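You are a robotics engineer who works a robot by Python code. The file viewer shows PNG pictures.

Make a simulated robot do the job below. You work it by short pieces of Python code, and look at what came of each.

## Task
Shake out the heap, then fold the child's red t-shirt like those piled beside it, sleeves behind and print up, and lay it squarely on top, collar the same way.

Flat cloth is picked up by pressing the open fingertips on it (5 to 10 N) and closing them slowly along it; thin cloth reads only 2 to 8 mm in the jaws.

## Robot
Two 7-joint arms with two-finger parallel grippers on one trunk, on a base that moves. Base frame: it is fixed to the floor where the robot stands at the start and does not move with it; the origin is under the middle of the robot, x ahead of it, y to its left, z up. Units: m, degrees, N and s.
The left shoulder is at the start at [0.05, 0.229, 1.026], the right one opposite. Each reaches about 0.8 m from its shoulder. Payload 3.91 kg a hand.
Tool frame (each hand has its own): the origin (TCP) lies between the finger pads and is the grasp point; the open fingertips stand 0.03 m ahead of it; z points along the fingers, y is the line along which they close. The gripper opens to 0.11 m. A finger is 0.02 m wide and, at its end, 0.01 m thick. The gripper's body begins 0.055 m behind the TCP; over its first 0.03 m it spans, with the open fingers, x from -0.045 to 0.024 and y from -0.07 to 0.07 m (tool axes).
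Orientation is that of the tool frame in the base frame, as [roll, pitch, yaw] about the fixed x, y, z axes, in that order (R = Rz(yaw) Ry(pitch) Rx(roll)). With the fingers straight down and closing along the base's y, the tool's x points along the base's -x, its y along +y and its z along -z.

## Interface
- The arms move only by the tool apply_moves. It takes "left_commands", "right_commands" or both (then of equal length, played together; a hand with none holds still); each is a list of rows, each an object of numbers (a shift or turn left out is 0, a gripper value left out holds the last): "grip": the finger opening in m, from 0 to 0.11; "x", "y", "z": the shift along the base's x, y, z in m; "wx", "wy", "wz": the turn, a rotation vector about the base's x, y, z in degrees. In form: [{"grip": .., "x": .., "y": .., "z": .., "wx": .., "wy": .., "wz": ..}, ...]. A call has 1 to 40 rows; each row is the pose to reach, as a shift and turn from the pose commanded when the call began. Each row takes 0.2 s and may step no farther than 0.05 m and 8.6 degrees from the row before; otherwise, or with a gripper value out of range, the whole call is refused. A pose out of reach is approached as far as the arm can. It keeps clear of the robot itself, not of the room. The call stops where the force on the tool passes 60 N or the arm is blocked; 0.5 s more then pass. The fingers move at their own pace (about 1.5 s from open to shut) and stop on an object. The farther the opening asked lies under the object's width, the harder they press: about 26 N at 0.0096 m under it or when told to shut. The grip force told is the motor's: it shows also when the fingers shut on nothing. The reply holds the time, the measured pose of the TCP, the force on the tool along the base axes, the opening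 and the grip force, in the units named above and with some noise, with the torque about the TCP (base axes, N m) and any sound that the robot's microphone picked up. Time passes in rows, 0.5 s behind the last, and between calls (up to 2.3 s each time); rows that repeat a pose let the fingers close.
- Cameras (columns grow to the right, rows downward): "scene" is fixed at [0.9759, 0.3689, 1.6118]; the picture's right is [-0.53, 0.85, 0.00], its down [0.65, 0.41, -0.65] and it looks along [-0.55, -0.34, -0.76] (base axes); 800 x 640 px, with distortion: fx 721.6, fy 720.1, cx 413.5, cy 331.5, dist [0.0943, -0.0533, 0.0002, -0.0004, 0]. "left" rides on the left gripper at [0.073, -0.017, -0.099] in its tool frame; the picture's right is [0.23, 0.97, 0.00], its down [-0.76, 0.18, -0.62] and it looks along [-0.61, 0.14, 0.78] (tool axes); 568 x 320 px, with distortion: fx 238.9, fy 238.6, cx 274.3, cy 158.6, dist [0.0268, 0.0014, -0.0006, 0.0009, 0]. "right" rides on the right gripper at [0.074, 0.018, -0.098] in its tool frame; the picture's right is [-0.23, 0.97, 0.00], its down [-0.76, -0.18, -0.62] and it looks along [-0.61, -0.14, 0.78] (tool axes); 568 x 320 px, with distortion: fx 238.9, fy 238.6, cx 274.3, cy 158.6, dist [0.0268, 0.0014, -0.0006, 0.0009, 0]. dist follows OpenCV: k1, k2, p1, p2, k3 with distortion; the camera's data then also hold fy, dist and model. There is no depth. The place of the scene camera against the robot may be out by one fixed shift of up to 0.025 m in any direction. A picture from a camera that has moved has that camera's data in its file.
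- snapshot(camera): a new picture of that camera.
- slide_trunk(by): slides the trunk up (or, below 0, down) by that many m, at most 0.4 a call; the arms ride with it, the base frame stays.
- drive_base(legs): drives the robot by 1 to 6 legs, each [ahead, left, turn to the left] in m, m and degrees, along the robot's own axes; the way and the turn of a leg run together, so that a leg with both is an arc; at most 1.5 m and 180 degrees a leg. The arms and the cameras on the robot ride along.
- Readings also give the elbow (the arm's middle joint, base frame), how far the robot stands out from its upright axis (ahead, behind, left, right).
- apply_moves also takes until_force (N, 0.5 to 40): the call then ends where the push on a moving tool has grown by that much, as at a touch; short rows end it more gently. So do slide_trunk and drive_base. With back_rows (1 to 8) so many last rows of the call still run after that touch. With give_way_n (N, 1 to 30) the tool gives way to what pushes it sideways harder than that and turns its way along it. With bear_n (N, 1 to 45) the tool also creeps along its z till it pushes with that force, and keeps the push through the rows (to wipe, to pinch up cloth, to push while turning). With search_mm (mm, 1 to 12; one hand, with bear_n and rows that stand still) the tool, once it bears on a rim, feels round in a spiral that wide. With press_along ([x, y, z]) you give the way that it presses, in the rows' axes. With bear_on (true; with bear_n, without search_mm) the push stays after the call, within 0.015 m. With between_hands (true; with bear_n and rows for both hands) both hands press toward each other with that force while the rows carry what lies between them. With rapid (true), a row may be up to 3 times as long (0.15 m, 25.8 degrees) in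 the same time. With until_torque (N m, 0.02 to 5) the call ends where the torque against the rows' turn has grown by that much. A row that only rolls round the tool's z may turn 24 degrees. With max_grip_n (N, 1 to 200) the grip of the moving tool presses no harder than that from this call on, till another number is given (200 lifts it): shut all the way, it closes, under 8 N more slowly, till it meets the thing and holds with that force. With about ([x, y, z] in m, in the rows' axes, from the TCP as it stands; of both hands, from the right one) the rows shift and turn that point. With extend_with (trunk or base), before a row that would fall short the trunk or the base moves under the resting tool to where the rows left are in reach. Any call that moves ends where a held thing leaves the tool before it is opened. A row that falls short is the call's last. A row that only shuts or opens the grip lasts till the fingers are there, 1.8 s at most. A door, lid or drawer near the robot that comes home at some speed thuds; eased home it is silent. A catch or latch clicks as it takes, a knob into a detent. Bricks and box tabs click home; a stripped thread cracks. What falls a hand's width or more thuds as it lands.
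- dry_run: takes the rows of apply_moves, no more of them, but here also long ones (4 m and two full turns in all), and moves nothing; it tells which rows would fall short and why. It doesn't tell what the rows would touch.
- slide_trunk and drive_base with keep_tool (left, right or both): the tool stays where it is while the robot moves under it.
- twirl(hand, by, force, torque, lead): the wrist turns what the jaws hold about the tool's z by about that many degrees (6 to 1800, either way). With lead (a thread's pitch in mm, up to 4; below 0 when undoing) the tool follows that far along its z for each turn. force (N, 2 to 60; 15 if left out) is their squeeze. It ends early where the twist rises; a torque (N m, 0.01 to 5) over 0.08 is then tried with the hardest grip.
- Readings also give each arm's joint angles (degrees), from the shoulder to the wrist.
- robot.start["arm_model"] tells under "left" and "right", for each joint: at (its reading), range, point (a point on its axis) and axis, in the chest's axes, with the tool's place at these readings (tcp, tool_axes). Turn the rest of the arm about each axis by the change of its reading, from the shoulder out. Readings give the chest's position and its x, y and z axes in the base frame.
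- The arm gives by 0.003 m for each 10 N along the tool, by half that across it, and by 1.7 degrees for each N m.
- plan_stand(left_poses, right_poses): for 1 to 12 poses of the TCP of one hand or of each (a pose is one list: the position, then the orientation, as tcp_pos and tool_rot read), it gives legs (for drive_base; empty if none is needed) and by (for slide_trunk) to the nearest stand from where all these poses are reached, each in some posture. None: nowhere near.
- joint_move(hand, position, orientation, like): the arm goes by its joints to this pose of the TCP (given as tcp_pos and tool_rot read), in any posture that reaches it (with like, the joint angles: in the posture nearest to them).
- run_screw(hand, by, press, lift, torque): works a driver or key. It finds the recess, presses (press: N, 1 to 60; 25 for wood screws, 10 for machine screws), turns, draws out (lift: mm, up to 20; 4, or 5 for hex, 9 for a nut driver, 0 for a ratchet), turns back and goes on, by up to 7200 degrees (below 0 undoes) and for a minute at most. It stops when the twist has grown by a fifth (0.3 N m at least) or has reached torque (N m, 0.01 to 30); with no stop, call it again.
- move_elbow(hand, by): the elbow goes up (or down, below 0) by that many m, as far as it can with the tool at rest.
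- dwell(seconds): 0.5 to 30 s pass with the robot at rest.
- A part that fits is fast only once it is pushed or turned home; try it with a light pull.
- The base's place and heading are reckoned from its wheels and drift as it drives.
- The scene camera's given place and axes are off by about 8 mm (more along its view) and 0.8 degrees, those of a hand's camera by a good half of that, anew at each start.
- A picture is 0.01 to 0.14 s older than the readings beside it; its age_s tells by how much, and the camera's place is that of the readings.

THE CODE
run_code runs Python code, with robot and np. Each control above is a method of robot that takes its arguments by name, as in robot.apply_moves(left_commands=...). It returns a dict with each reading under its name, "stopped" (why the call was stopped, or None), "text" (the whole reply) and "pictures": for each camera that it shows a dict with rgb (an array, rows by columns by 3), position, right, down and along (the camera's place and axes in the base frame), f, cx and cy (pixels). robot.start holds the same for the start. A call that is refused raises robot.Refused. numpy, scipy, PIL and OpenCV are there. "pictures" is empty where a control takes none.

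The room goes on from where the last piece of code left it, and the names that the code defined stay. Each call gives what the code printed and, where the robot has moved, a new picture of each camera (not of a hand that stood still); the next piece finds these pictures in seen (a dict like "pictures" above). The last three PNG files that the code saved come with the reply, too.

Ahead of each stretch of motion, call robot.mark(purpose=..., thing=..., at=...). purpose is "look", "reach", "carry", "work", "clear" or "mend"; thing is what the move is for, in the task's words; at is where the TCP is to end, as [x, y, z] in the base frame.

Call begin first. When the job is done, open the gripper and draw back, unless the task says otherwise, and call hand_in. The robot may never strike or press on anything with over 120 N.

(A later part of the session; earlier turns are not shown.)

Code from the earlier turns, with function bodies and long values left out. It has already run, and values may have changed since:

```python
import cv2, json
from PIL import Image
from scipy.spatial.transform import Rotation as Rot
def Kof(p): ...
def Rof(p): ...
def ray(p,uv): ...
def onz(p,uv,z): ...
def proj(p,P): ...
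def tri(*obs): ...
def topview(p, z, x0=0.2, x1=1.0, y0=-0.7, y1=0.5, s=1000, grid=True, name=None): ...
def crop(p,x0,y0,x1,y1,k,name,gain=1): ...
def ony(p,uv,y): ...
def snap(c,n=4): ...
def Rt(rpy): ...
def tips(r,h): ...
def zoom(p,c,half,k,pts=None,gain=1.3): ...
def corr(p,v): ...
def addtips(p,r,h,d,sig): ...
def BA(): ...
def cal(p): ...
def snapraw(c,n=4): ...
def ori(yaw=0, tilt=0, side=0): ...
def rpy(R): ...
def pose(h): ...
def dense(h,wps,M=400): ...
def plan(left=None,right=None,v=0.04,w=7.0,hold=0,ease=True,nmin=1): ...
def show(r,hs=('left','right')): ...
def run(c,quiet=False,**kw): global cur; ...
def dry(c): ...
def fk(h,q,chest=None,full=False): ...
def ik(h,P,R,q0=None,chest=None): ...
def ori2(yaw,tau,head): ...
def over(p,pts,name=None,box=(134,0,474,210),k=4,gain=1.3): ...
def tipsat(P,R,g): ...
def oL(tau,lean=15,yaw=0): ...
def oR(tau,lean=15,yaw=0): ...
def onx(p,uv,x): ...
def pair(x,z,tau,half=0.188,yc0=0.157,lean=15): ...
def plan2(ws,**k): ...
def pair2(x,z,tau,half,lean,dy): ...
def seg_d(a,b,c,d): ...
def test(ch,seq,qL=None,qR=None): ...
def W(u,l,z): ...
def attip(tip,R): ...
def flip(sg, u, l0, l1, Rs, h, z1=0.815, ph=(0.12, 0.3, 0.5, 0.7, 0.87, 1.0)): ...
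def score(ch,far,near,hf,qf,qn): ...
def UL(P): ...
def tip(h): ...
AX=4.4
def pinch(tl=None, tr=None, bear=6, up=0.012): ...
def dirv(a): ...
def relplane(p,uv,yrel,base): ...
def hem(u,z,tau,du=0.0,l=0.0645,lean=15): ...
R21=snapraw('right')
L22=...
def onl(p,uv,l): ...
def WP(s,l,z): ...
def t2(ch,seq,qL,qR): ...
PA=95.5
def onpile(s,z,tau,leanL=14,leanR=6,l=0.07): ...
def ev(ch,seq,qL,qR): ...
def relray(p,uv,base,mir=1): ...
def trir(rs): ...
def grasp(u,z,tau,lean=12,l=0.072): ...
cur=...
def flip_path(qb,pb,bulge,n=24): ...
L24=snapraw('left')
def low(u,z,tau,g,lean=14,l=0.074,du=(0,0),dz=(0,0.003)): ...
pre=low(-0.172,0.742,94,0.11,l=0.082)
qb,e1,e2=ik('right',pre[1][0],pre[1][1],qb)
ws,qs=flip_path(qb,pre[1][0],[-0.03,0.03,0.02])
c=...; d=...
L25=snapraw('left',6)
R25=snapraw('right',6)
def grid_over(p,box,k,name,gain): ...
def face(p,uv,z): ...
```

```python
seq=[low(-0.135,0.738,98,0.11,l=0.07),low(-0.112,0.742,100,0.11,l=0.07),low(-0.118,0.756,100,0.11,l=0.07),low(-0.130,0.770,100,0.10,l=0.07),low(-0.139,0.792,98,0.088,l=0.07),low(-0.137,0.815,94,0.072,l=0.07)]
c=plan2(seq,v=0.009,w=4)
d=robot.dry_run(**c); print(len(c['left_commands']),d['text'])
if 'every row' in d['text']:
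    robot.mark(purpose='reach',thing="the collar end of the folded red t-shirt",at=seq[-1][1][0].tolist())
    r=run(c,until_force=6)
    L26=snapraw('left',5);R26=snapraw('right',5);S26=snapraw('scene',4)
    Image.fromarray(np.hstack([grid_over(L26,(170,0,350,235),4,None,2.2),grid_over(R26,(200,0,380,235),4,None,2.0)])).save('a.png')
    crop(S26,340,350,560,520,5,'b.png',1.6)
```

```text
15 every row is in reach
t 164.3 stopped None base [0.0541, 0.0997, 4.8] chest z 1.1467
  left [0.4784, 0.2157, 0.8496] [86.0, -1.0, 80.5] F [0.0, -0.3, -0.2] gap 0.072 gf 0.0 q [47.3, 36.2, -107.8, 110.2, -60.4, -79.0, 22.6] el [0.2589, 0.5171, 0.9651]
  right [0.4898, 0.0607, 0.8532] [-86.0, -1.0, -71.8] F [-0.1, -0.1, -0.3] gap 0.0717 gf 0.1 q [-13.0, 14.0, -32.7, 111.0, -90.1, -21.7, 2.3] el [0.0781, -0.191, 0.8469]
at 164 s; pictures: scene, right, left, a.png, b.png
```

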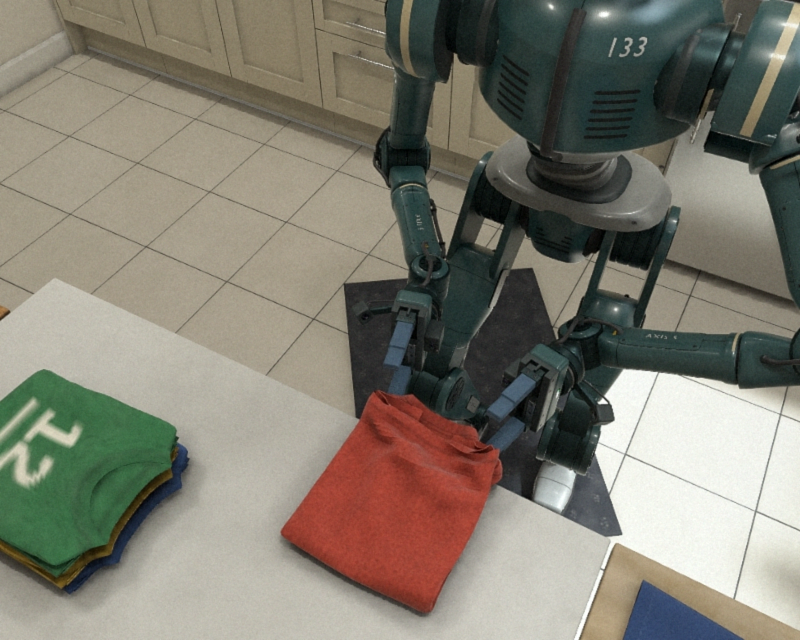

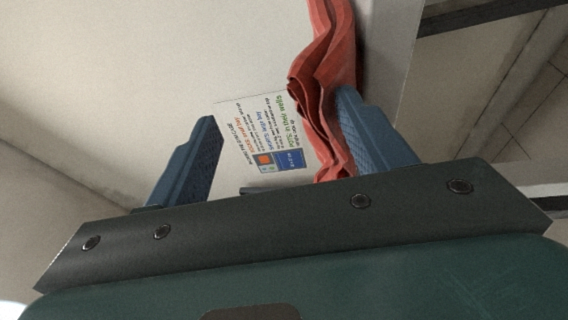

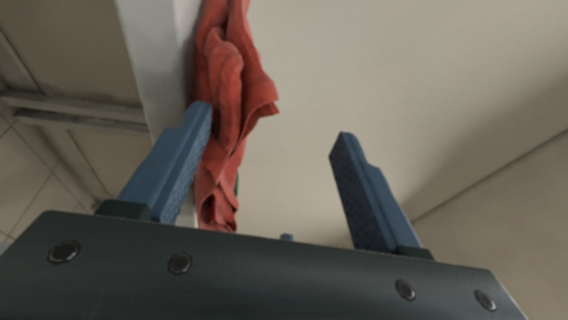

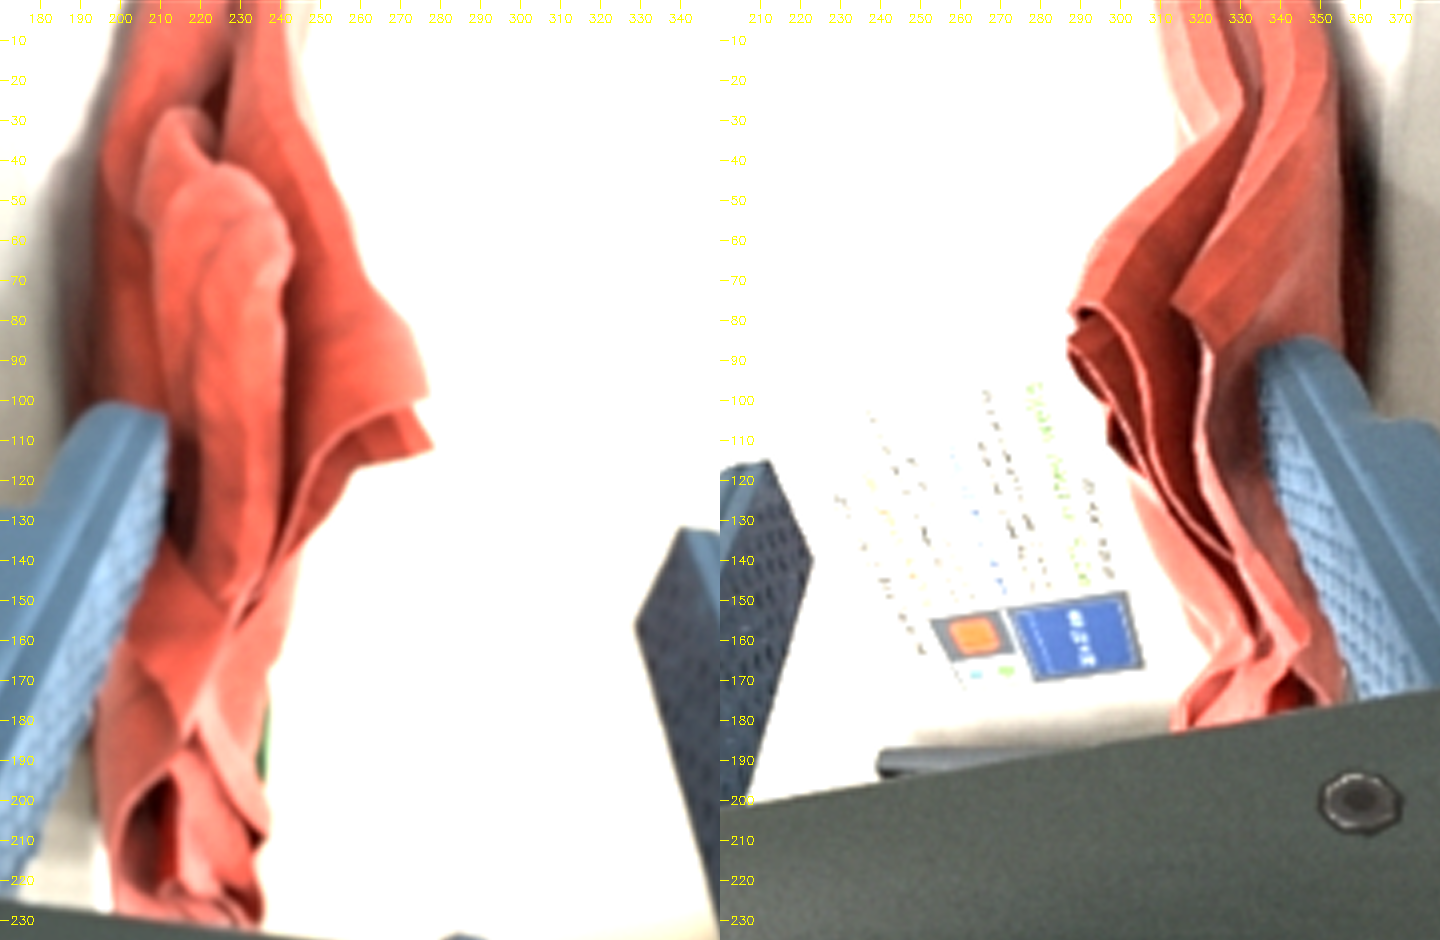

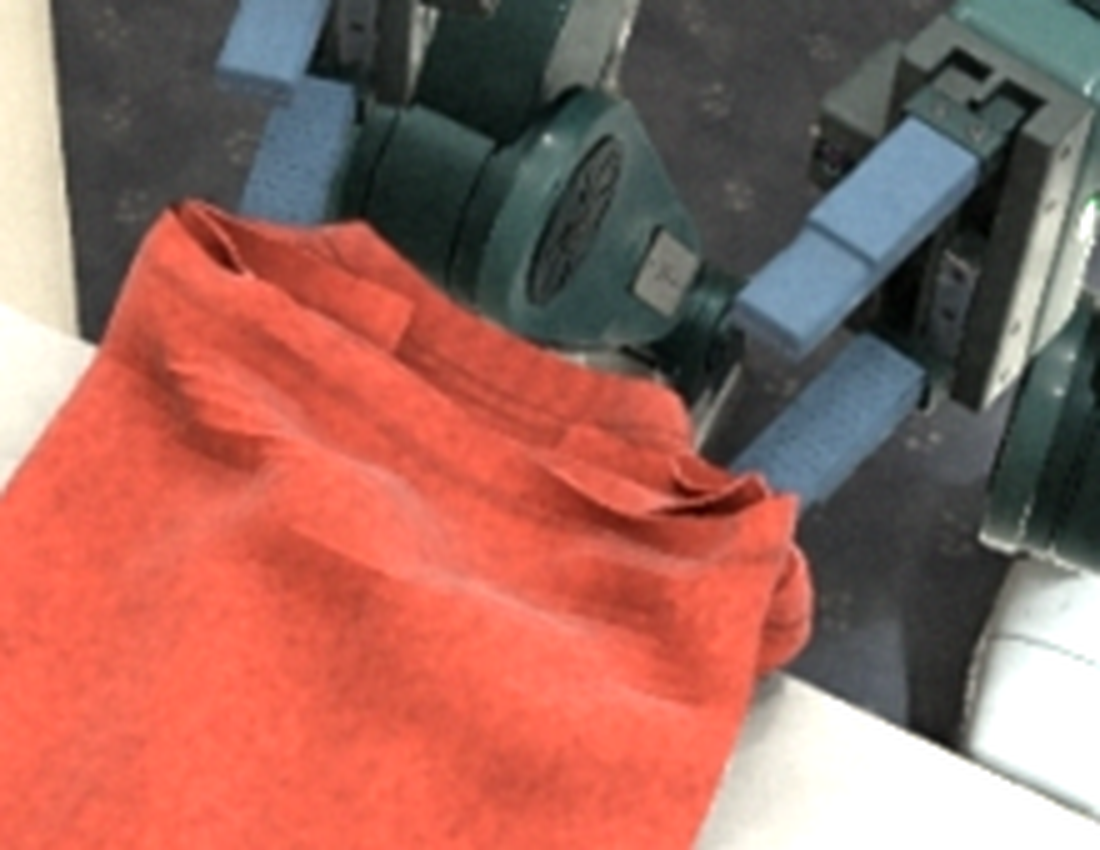

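```python
seq=[low(-0.12,0.816,92,0.062,l=0.071),low(-0.104,0.816,90,0.052,l=0.072)]
c=plan2(seq,v=0.008,w=4)
d=robot.dry_run(**c); print(len(c['left_commands']),d['text'])
if 'every row' in d['text']:
    robot.mark(purpose='reach',thing="the collar end of the folded red t-shirt",at=seq[-1][1][0].tolist())
    r=run(c,until_force=6)
    L27=snapraw('left',3);R27=snapraw('right',3)
    if not r['stopped']:
        w=low(-0.104,0.818,90,0.012,l=0.072)
        c=plan(left=[(w[0][0],w[0][1],0.008)],right=[(w[1][0],w[1][1],0.008)],nmin=5,ease=False)
        for k in c: c[k]=c[k]+[dict(c[k][-1],grip=0.0)]*3
        r=run(c,max_grip_n=22)
    L28=snapraw('left',4);R28=snapraw('right',4);S28=snapraw('scene',4)
    Image.fromarray(np.hstack([grid_over(L27,(170,0,350,235),4,None,2.0),grid_over(R27,(200,0,380,235),4,None,1.8)])).save('a.png')
    Image.fromarray(np.hstack([grid_over(L28,(190,0,370,235),4,None,2.0),grid_over(R28,(180,0,360,235),4,None,1.8)])).save('b.png')
    topview(cal(S28),0.818,0.45,0.80,0.0,0.35,2800,name='c.png')
```

```text
6 every row is in reach
t 166.6 stopped None base [0.0541, 0.0997, 4.8] chest z 1.1459
  left [0.5134, 0.2192, 0.8432] [90.3, 0.1, 80.4] F [-0.3, -0.1, -0.1] gap 0.0512 gf 0.1 q [50.8, 35.7, -106.2, 107.2, -52.8, -73.2, 24.3] el [0.2722, 0.5162, 0.9751]
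  right [0.5249, 0.0624, 0.8462] [-89.7, 0.1, -71.4] F [-0.1, -0.2, 0.0] gap 0.0514 gf 0.1 q [-7.1, 13.3, -31.7, 107.6, -71.4, -20.5, -11.9] el [0.109, -0.1848, 0.8418]
t 168.9 stopped None base [0.0541, 0.0997, 4.8] chest z 1.1459
  left [0.5133, 0.2197, 0.8248] [89.8, -0.2, 80.5] F [-0.2, -0.5, 0.1] gap 0.0076 gf 20.7 q [49.0, 34.5, -106.6, 103.4, -55.4, -73.1, 26.6] el [0.269, 0.5099, 0.9668]
  right [0.5255, 0.0617, 0.8279] [-90.1, -0.1, -71.6] F [0.1, -0.2, 0.2] gap 0.0046 gf 26.2 q [-8.2, 11.2, -30.0, 104.2, -80.0, -18.0, -4.8] el [0.1019, -0.174, 0.84]
at 169 s; pictures: scene, right, left, a.png, b.png, c.png
```

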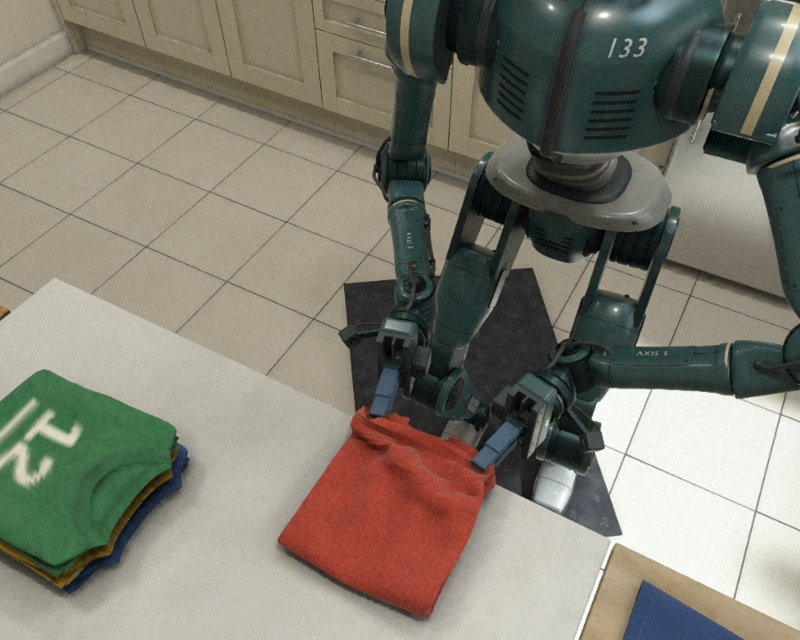

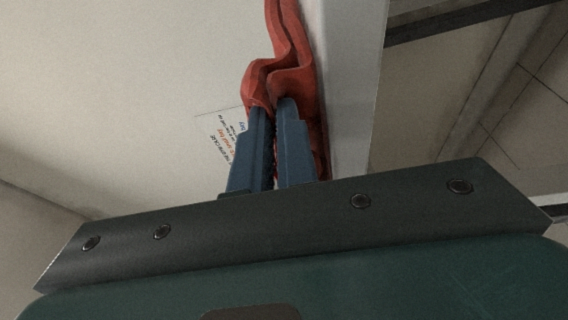

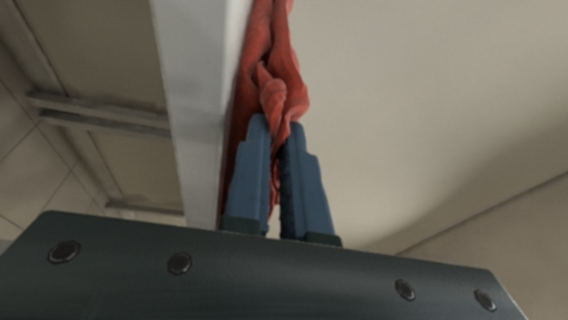

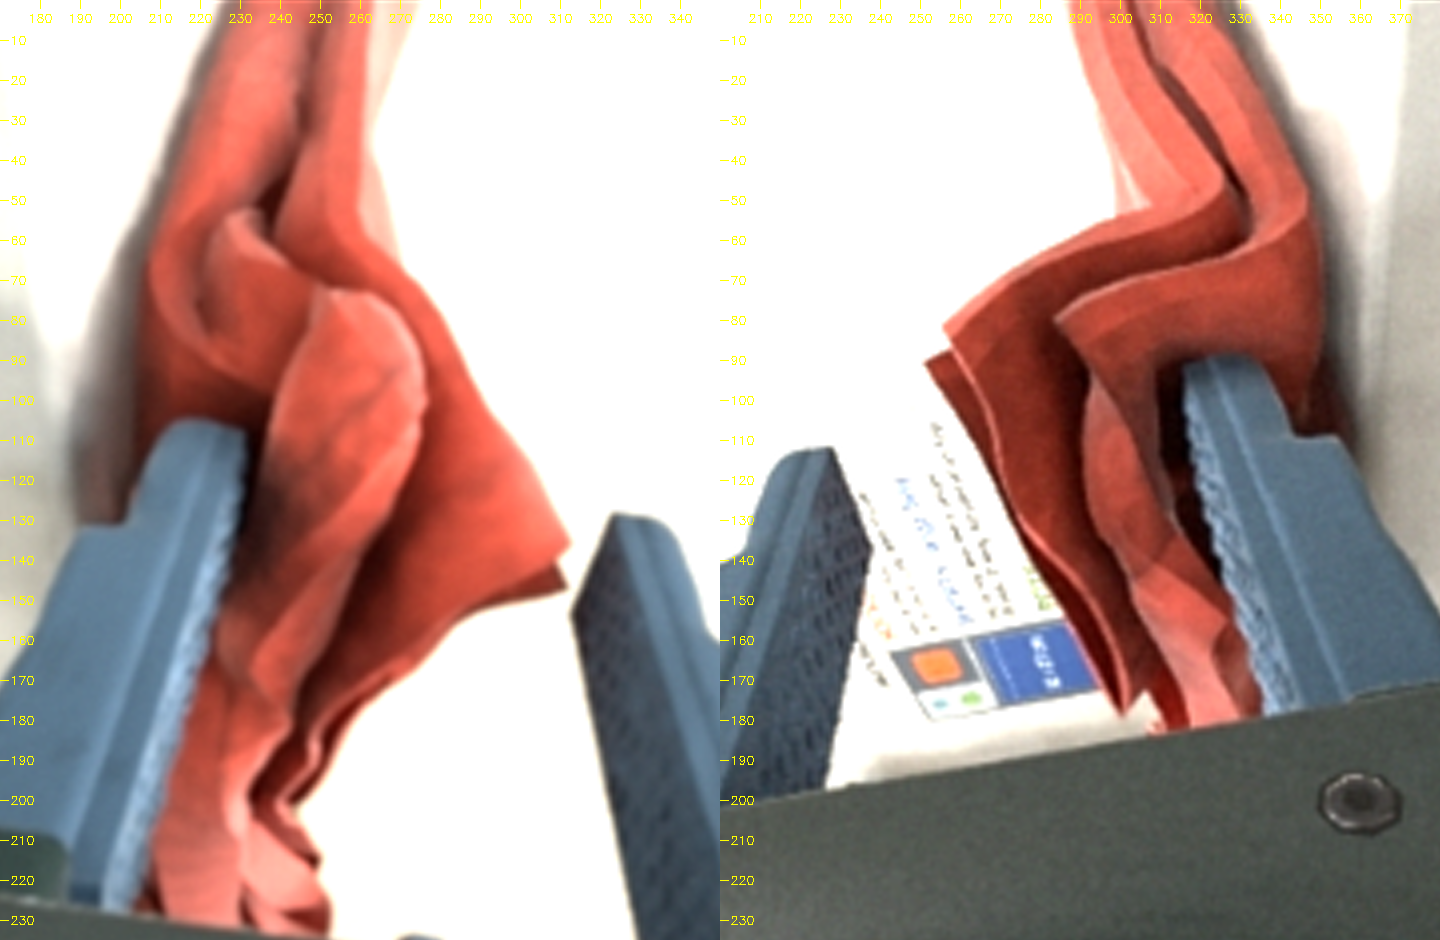

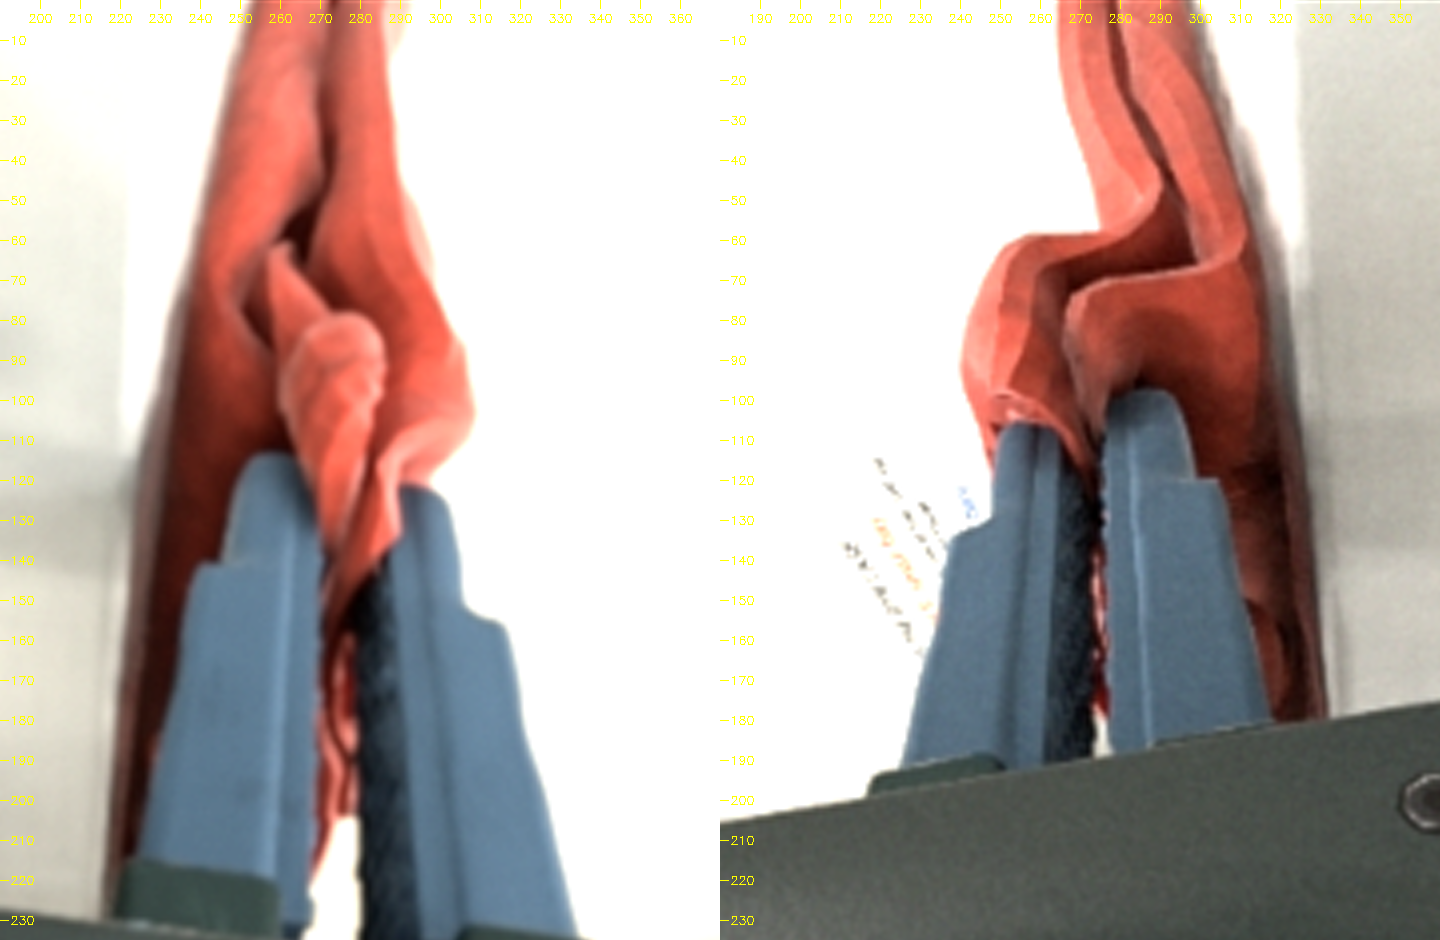

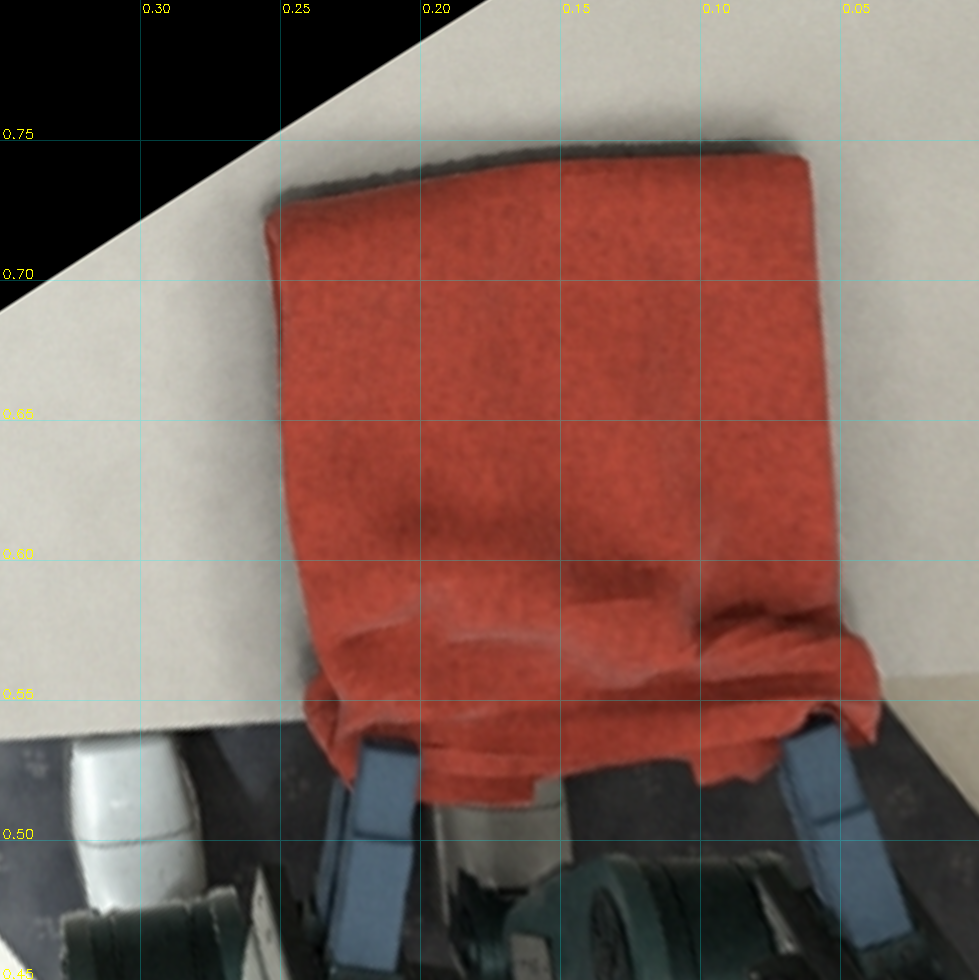

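```python
seq=[low(-0.106,0.818,88,0.062,l=0.072),low(-0.111,0.821,56,0.064,l=0.072)]
c=plan2(seq[:1],nmin=5,ease=False)
d=robot.dry_run(**plan2(seq,v=0.015,w=6)); print(d['text'])
if 'every row' in d['text']:
    robot.mark(purpose='mend',thing="the grip on the folded red t-shirt's collar end",at=low(-0.111,0.821,56,0.008,l=0.072)[1][0].tolist())
    r=run(c,quiet=True); r=run(plan2(seq[1:],v=0.015,w=6))
    L29=snapraw('left',3);R29=snapraw('right',3);S29=snapraw('scene',3)
    Image.fromarray(np.hstack([grid_over(L29,(170,0,350,235),4,None,2.0),grid_over(R29,(200,0,380,235),4,None,1.8)])).save('a.png')
    crop(S29,330,350,560,540,5,'b.png',1.6)
```

```text
every row is in reach
t 172.3 stopped None base [0.0541, 0.0997, 4.8] chest z 1.1461
  left [0.5294, 0.2216, 0.8645] [123.3, 7.8, 82.7] F [-0.2, -0.3, -0.3] gap 0.065 gf 0.0 q [65.1, 40.2, -98.6, 118.3, 2.2, -63.2, 6.0] el [0.2949, 0.5368, 1.038]
  right [0.5421, 0.0632, 0.8672] [-123.3, 8.1, -74.1] F [-0.3, 0.1, 0.1] gap 0.0652 gf 0.1 q [16.3, 23.8, -41.8, 118.7, -1.7, -64.9, -43.9] el [0.2289, -0.2269, 0.8731]
at 172 s; pictures: scene, right, left, a.png, b.png
```

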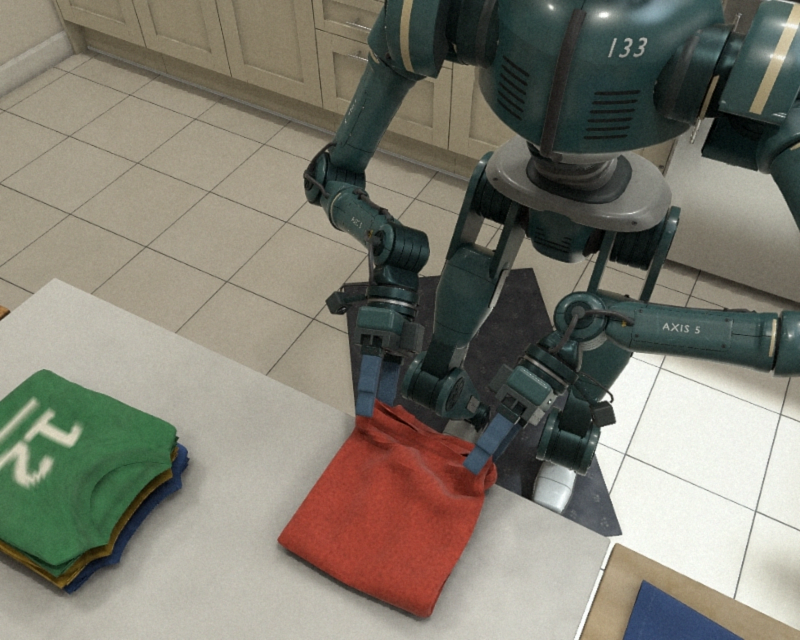

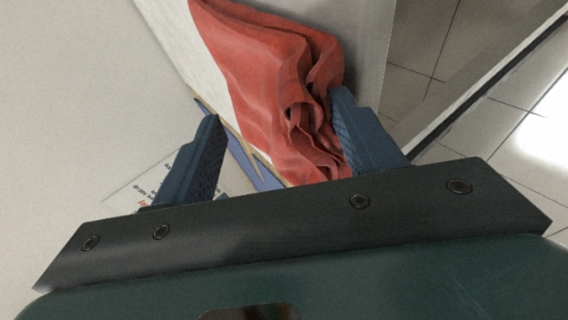

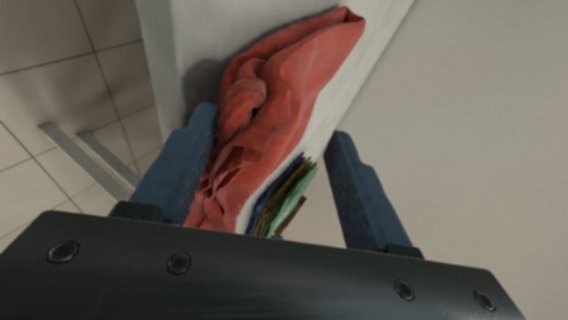

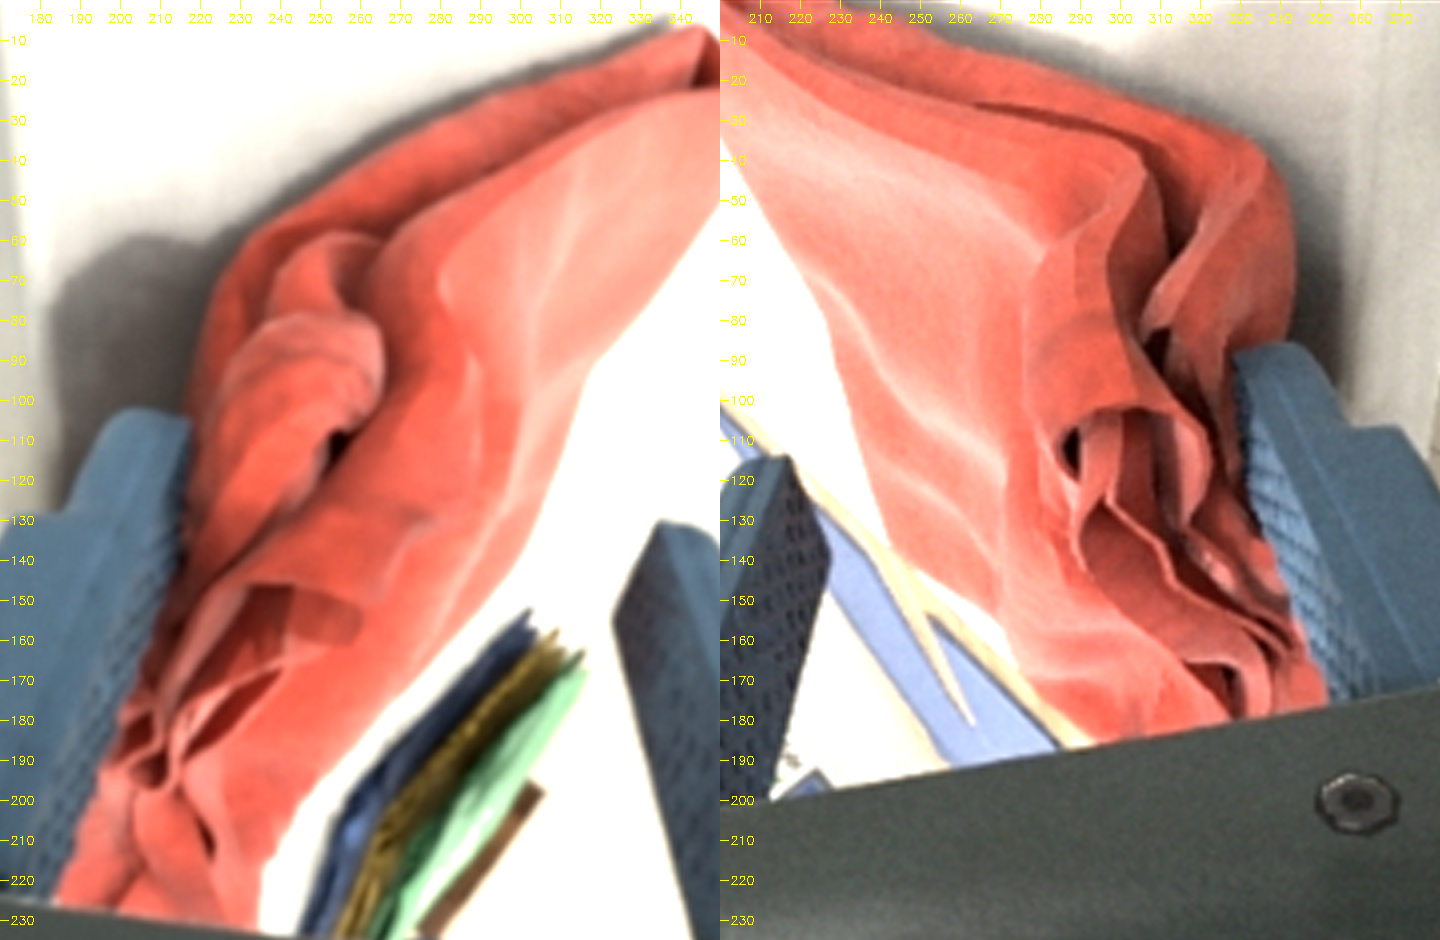

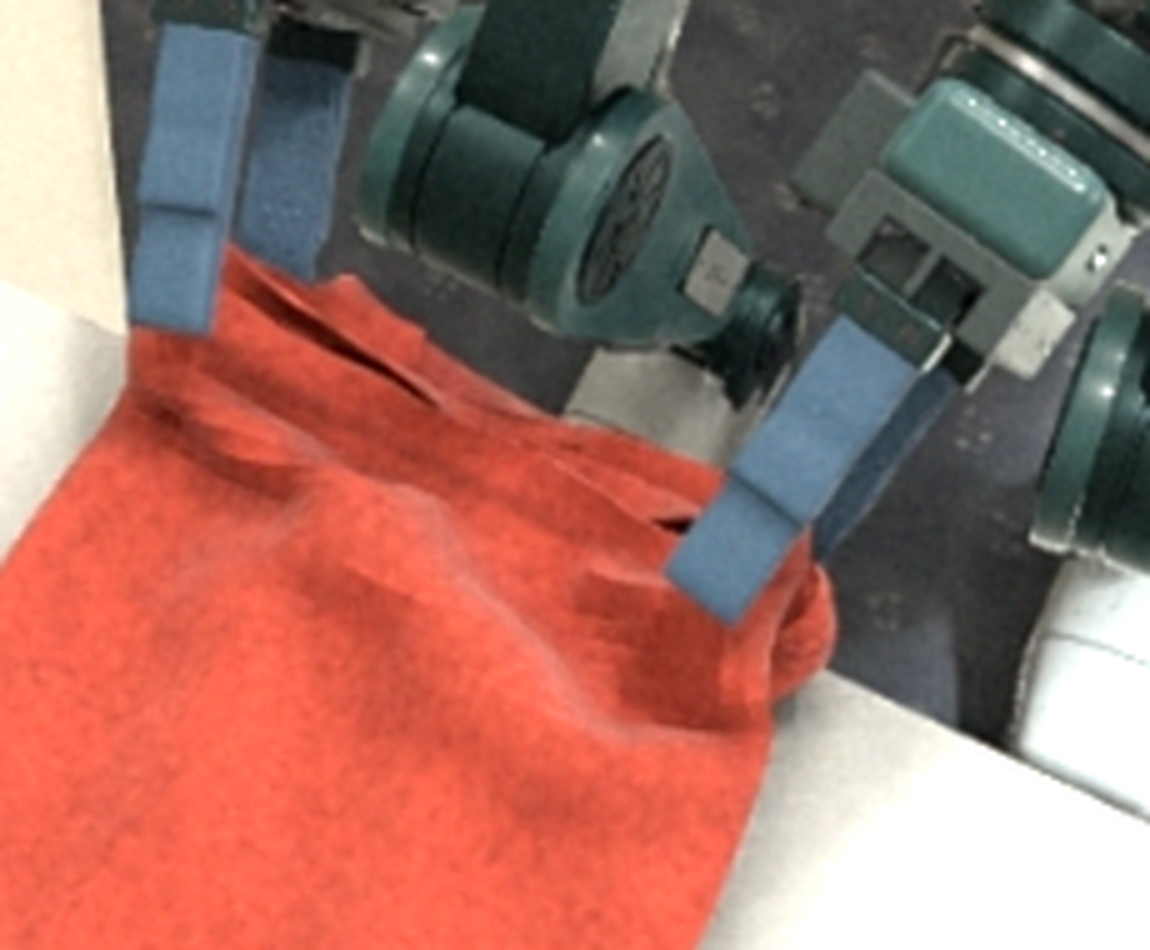

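```python
w1=low(-0.109,0.820,47,0.05,l=0.072); w2=low(-0.109,0.821,47,0.008,l=0.072)
c=plan2([w1,w2],v=0.006,w=5,ease=False)
for k in c: c[k]=c[k]+[dict(c[k][-1],grip=0.0)]*3
r=run(c,max_grip_n=22)
L30=snapraw('left',3);R30=snapraw('right',3);S30=snapraw('scene',3)
Image.fromarray(np.hstack([grid_over(L30,(190,0,370,235),4,None,2.0),grid_over(R30,(180,0,360,235),4,None,1.8)])).save('a.png')
crop(S30,330,350,560,540,5,'b.png',1.6)
```

```text
t 174.8 stopped None base [0.0541, 0.0997, 4.8] chest z 1.1462
  left [0.5196, 0.2201, 0.8445] [132.0, 9.7, 84.1] F [0.0, -0.1, 0.0] gap 0.007 gf 20.6 q [66.5, 39.7, -99.2, 117.1, 12.9, -61.3, 4.1] el [0.2989, 0.5361, 1.0431]
  right [0.5312, 0.0619, 0.8476] [-132.2, 9.4, -75.1] F [-0.2, 0.2, -0.1] gap 0.0062 gf 23.9 q [17.7, 23.7, -41.7, 117.7, 6.1, -70.9, -44.9] el [0.2359, -0.2259, 0.8749]
at 175 s; pictures: scene, right, left, a.png, b.png
```

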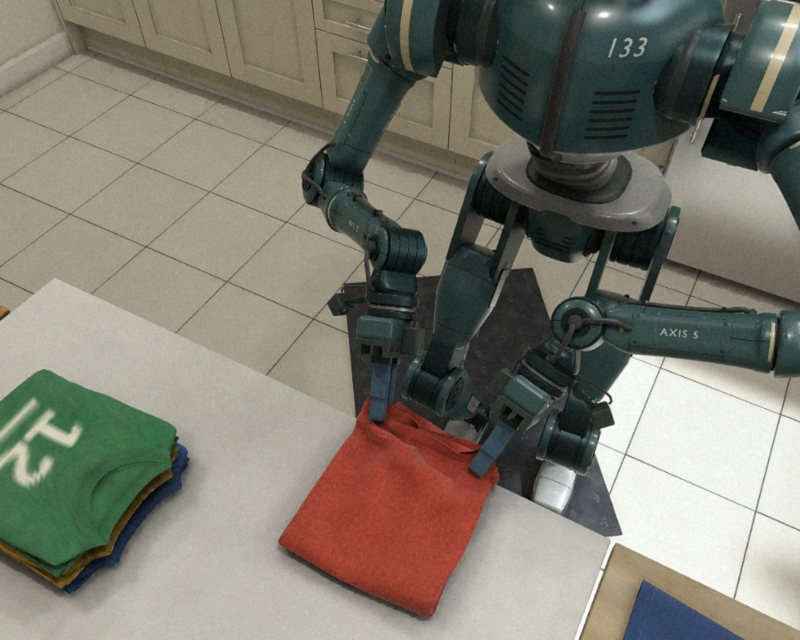

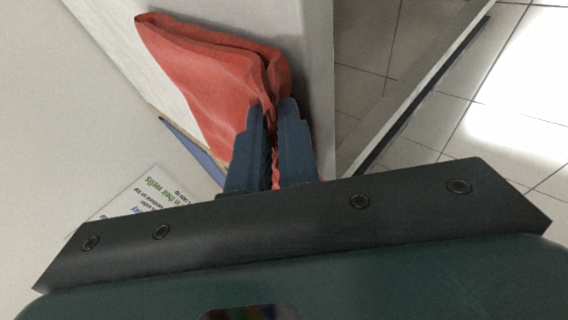

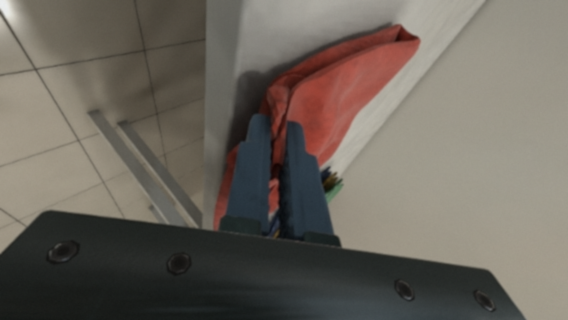

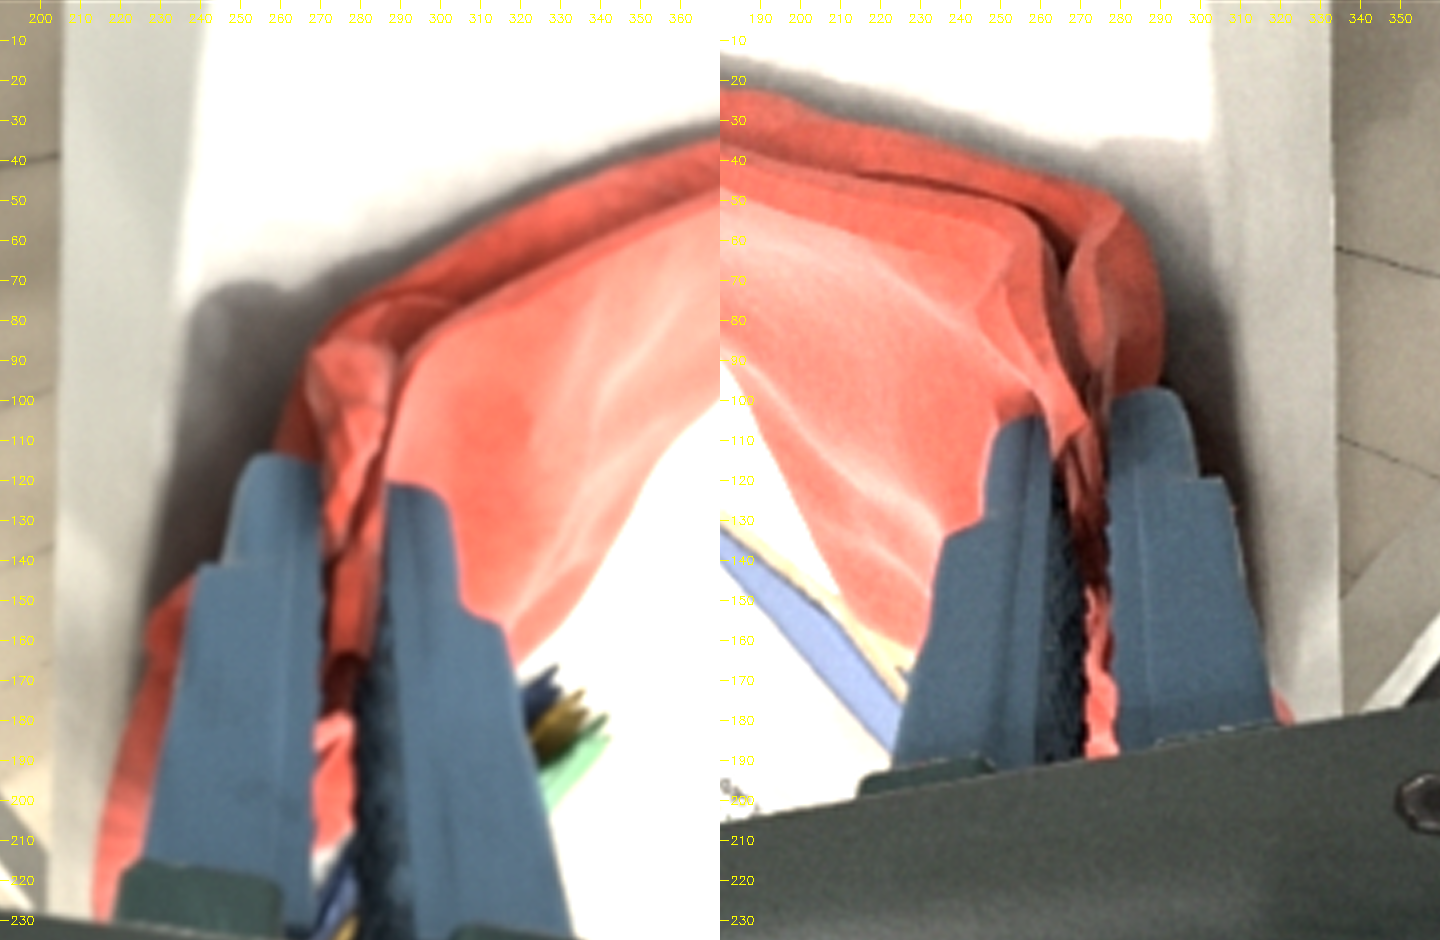

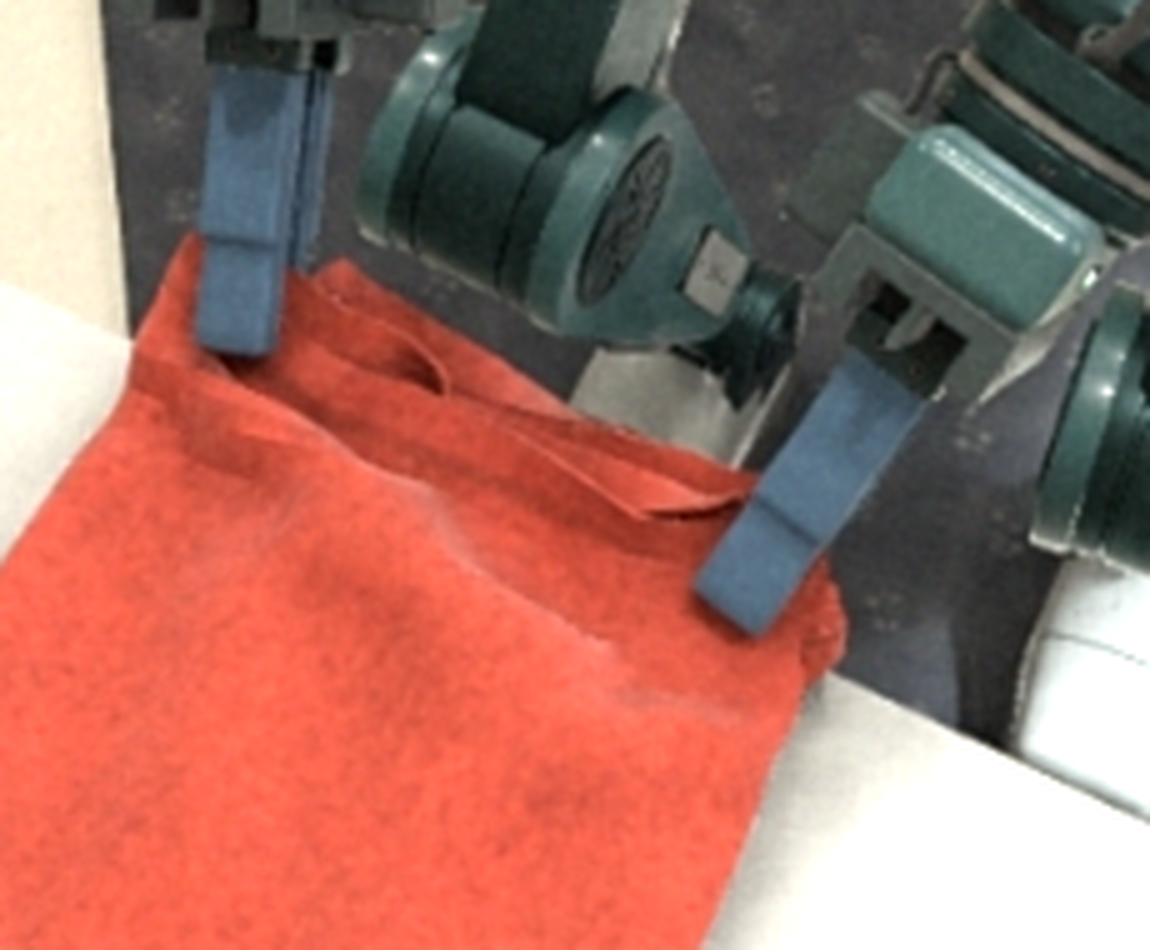

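```python
def onpile(s,z,tau,leanL=16,leanR=9,l=0.072,dl=0.0):
    A=oL(-tau,leanL,PA);B=oR(-tau,leanR,PA)
    return (attip(WP(s,l+dl,z),A),A,0.0),(attip(WP(s,-l+dl,z+0.003),B),B,0.0)
seq=[onpile(-0.02,0.89,42),onpile(-0.035,0.885,42),onpile(-0.14,1.0,24),onpile(-0.24,1.10,10)]
for x in (0.39,0.41,0.43):
    for y,hd in ((-0.13,5),(-0.16,10),(-0.19,12),(-0.19,17),(-0.22,17),(-0.22,22)):
        o=ev([x,y,1.146,hd],seq,[85,20,-105,100,75,-35,80],[95,10,-125,55,100,-105,-115])
        if o: print((x,y,hd),o[:4])
```

```text
(0.39, -0.13, 5) (11.3, 3, np.float64(0.138), np.float64(0.287))
(0.39, -0.16, 10) (9.9, 3, np.float64(0.154), np.float64(0.287))
(0.39, -0.19, 12) (18.4, 3, np.float64(0.164), np.float64(0.29))
(0.39, -0.19, 17) (2.9, 3, np.float64(0.17), np.float64(0.29))
(0.39, -0.22, 17) (17.7, 3, np.float64(0.176), np.float64(0.296))
(0.39, -0.22, 22) (2.7, 3, np.float64(0.178), np.float64(0.296))
(0.41, -0.13, 5) (6.5, 3, np.float64(0.149), np.float64(0.267))
(0.41, -0.16, 10) (5.2, 3, np.float64(0.163), np.float64(0.267))
(0.41, -0.19, 12) (13.6, 3, np.float64(0.173), np.float64(0.271))
(0.41, -0.19, 17) (0, 3, np.float64(0.167), np.float64(0.271))
(0.41, -0.22, 17) (13.0, 3, np.float64(0.182), np.float64(0.277))
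(0.41, -0.22, 22) (0, 3, np.float64(0.173), np.float64(0.277))
(0.43, -0.13, 5) (7.5, 3, np.float64(0.153), np.float64(0.247))
(0.43, -0.16, 10) (1.3, 3, np.float64(0.159), np.float64(0.248))
(0.43, -0.19, 12) (9.7, 3, np.float64(0.171), np.float64(0.251))
(0.43, -0.19, 17) (0, 3, np.float64(0.162), np.float64(0.251))
(0.43, -0.22, 17) (9.0, 3, np.float64(0.178), np.float64(0.258))
(0.43, -0.22, 22) (0, 3, np.float64(0.167), np.float64(0.258))
at 175 s; pictures: none, as the robot has not moved
```

```python
BT=[0.395,-0.185,17.0]; B0=cur['robot x, y, heading']
def tocur(w):
    Rz=Rot.from_euler('z',B0[2]-BT[2],degrees=True).as_matrix()
    return tuple((Rz@(p-[BT[0],BT[1],0])+[B0[0],B0[1],0],Rz@R,g) for p,R,g in w)
def hang(c,z,tau,yaw,leanL=15,leanR=12,l=0.072):
    A=oL(tau,leanL,yaw);B=oR(tau,leanR,yaw); lv=np.array([-np.sin(np.radians(yaw)),np.cos(np.radians(yaw)),0]); C=np.array([c[0],c[1],z])
    return (attip(C+l*lv,A),A,0.0),(attip(C-l*lv+[0,0,0.003],B),B,0.0)
start=onpile(-0.235,1.105,8); end=tocur(start); print(end[0][0],end[1][0])
lift=[hang(W(-0.105,0,0)[:2],0.88,42,AX,14,14),hang(W(-0.07,0,0)[:2],0.98,25,AX,14,14),hang(W(-0.05,0,0)[:2],1.06,10,AX,14,14),hang([0.54,0.03],1.10,0,45),end]
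c=plan2(lift,v=0.03,w=6); dry(c)
t2([B0[0],B0[1],1.146,B0[2]],lift,cur['left_joint angles'],cur['right_joint angles'])
```

```text
[ 0.3668723  -0.10155837  1.1335572 ] [ 0.52277538 -0.11976168  1.13734229]
[24, 24] every row is in reach
[ 75.3  41.2 -95.3 120.6  31.  -64.4  -2.4] 0.0 0.0 | [ 26.1  20.8 -38.7 120.8  15.4 -85.8 -46.2] 0.0 0.0 arms 0.16 chest 0.38
[ 86.4  36.2 -80.5 104.6  71.7 -75.2 -24.3] 0.0 0.0 | [  49.8   10.6  -29.5  104.7   35.8 -111.2  -48. ] 0.0 0.0 arms 0.16 chest 0.42
[ 94.3  26.2 -73.5  80.7  91.1 -91.6 -36.4] 0.0 0.0 | [  76.7   15.1  -42.6   80.7   66.1 -112.   -39.3] 0.0 0.0 arms 0.16 chest 0.46
[102.9  11.3 -74.6  92.   95.4 -94.6  33.2] 0.0 0.0 | [ 100.9   28.3  -75.    65.9  103.7 -112.   -86.3] 0.0 0.0 arms 0.16 chest 0.41
[119.4 -20.  -80.9  79.5 101.2 -85.7  92.3] 0.0 0.0 | [ 120.1   43.5 -101.6   87.6  114.4 -112.  -123.2] 0.0 0.0 arms 0.16 chest 0.31
at 175 s; pictures: scene
```

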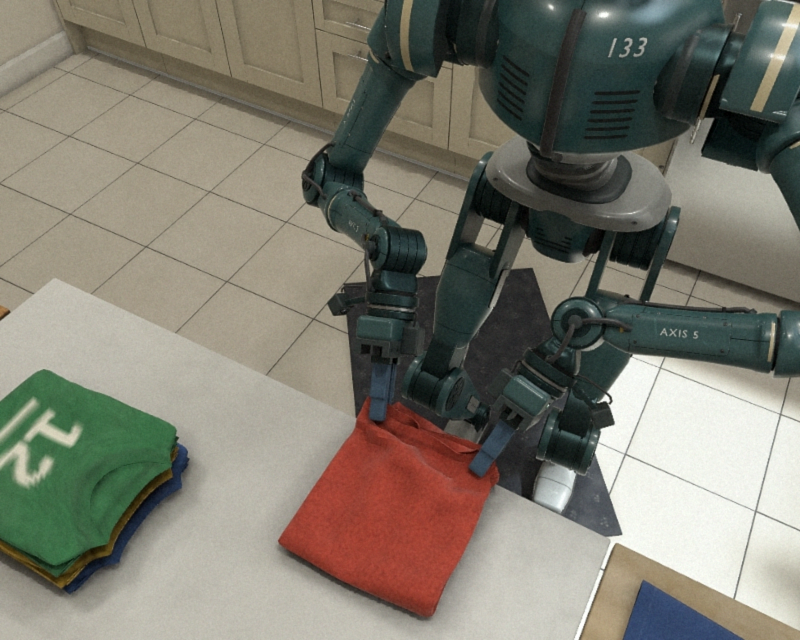

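```python
robot.mark(purpose='carry',thing="the folded red t-shirt to the pile",at=onpile(-0.035,0.885,40)[1][0].tolist())
r=run(c)
S31=snapraw('scene',1); L31=snapraw('left',1); R31=snapraw('right',1)
crop(S31,150,100,500,450,3.4,'a.png',1.6)
```

```text
t 180.1 stopped None base [0.0541, 0.0997, 4.8] chest z 1.1469
  left [0.3669, -0.1021, 1.1336] [-171.7, 15.7, 175.2] F [0.0, 0.2, -0.7] gap 0.0063 gf 22.7 q [119.6, -20.4, -81.1, 79.2, 101.5, -85.3, 92.0] el [0.3409, 0.229, 1.2901]
  right [0.5229, -0.1202, 1.1364] [171.8, 9.0, -8.0] F [-0.5, 0.5, -0.1] gap 0.0059 gf 23.3 q [116.1, 44.5, -95.8, 88.1, 111.8, -114.8, -121.9] el [0.3531, -0.3069, 1.2488]
at 180 s; pictures: scene, right, left, a.png
```

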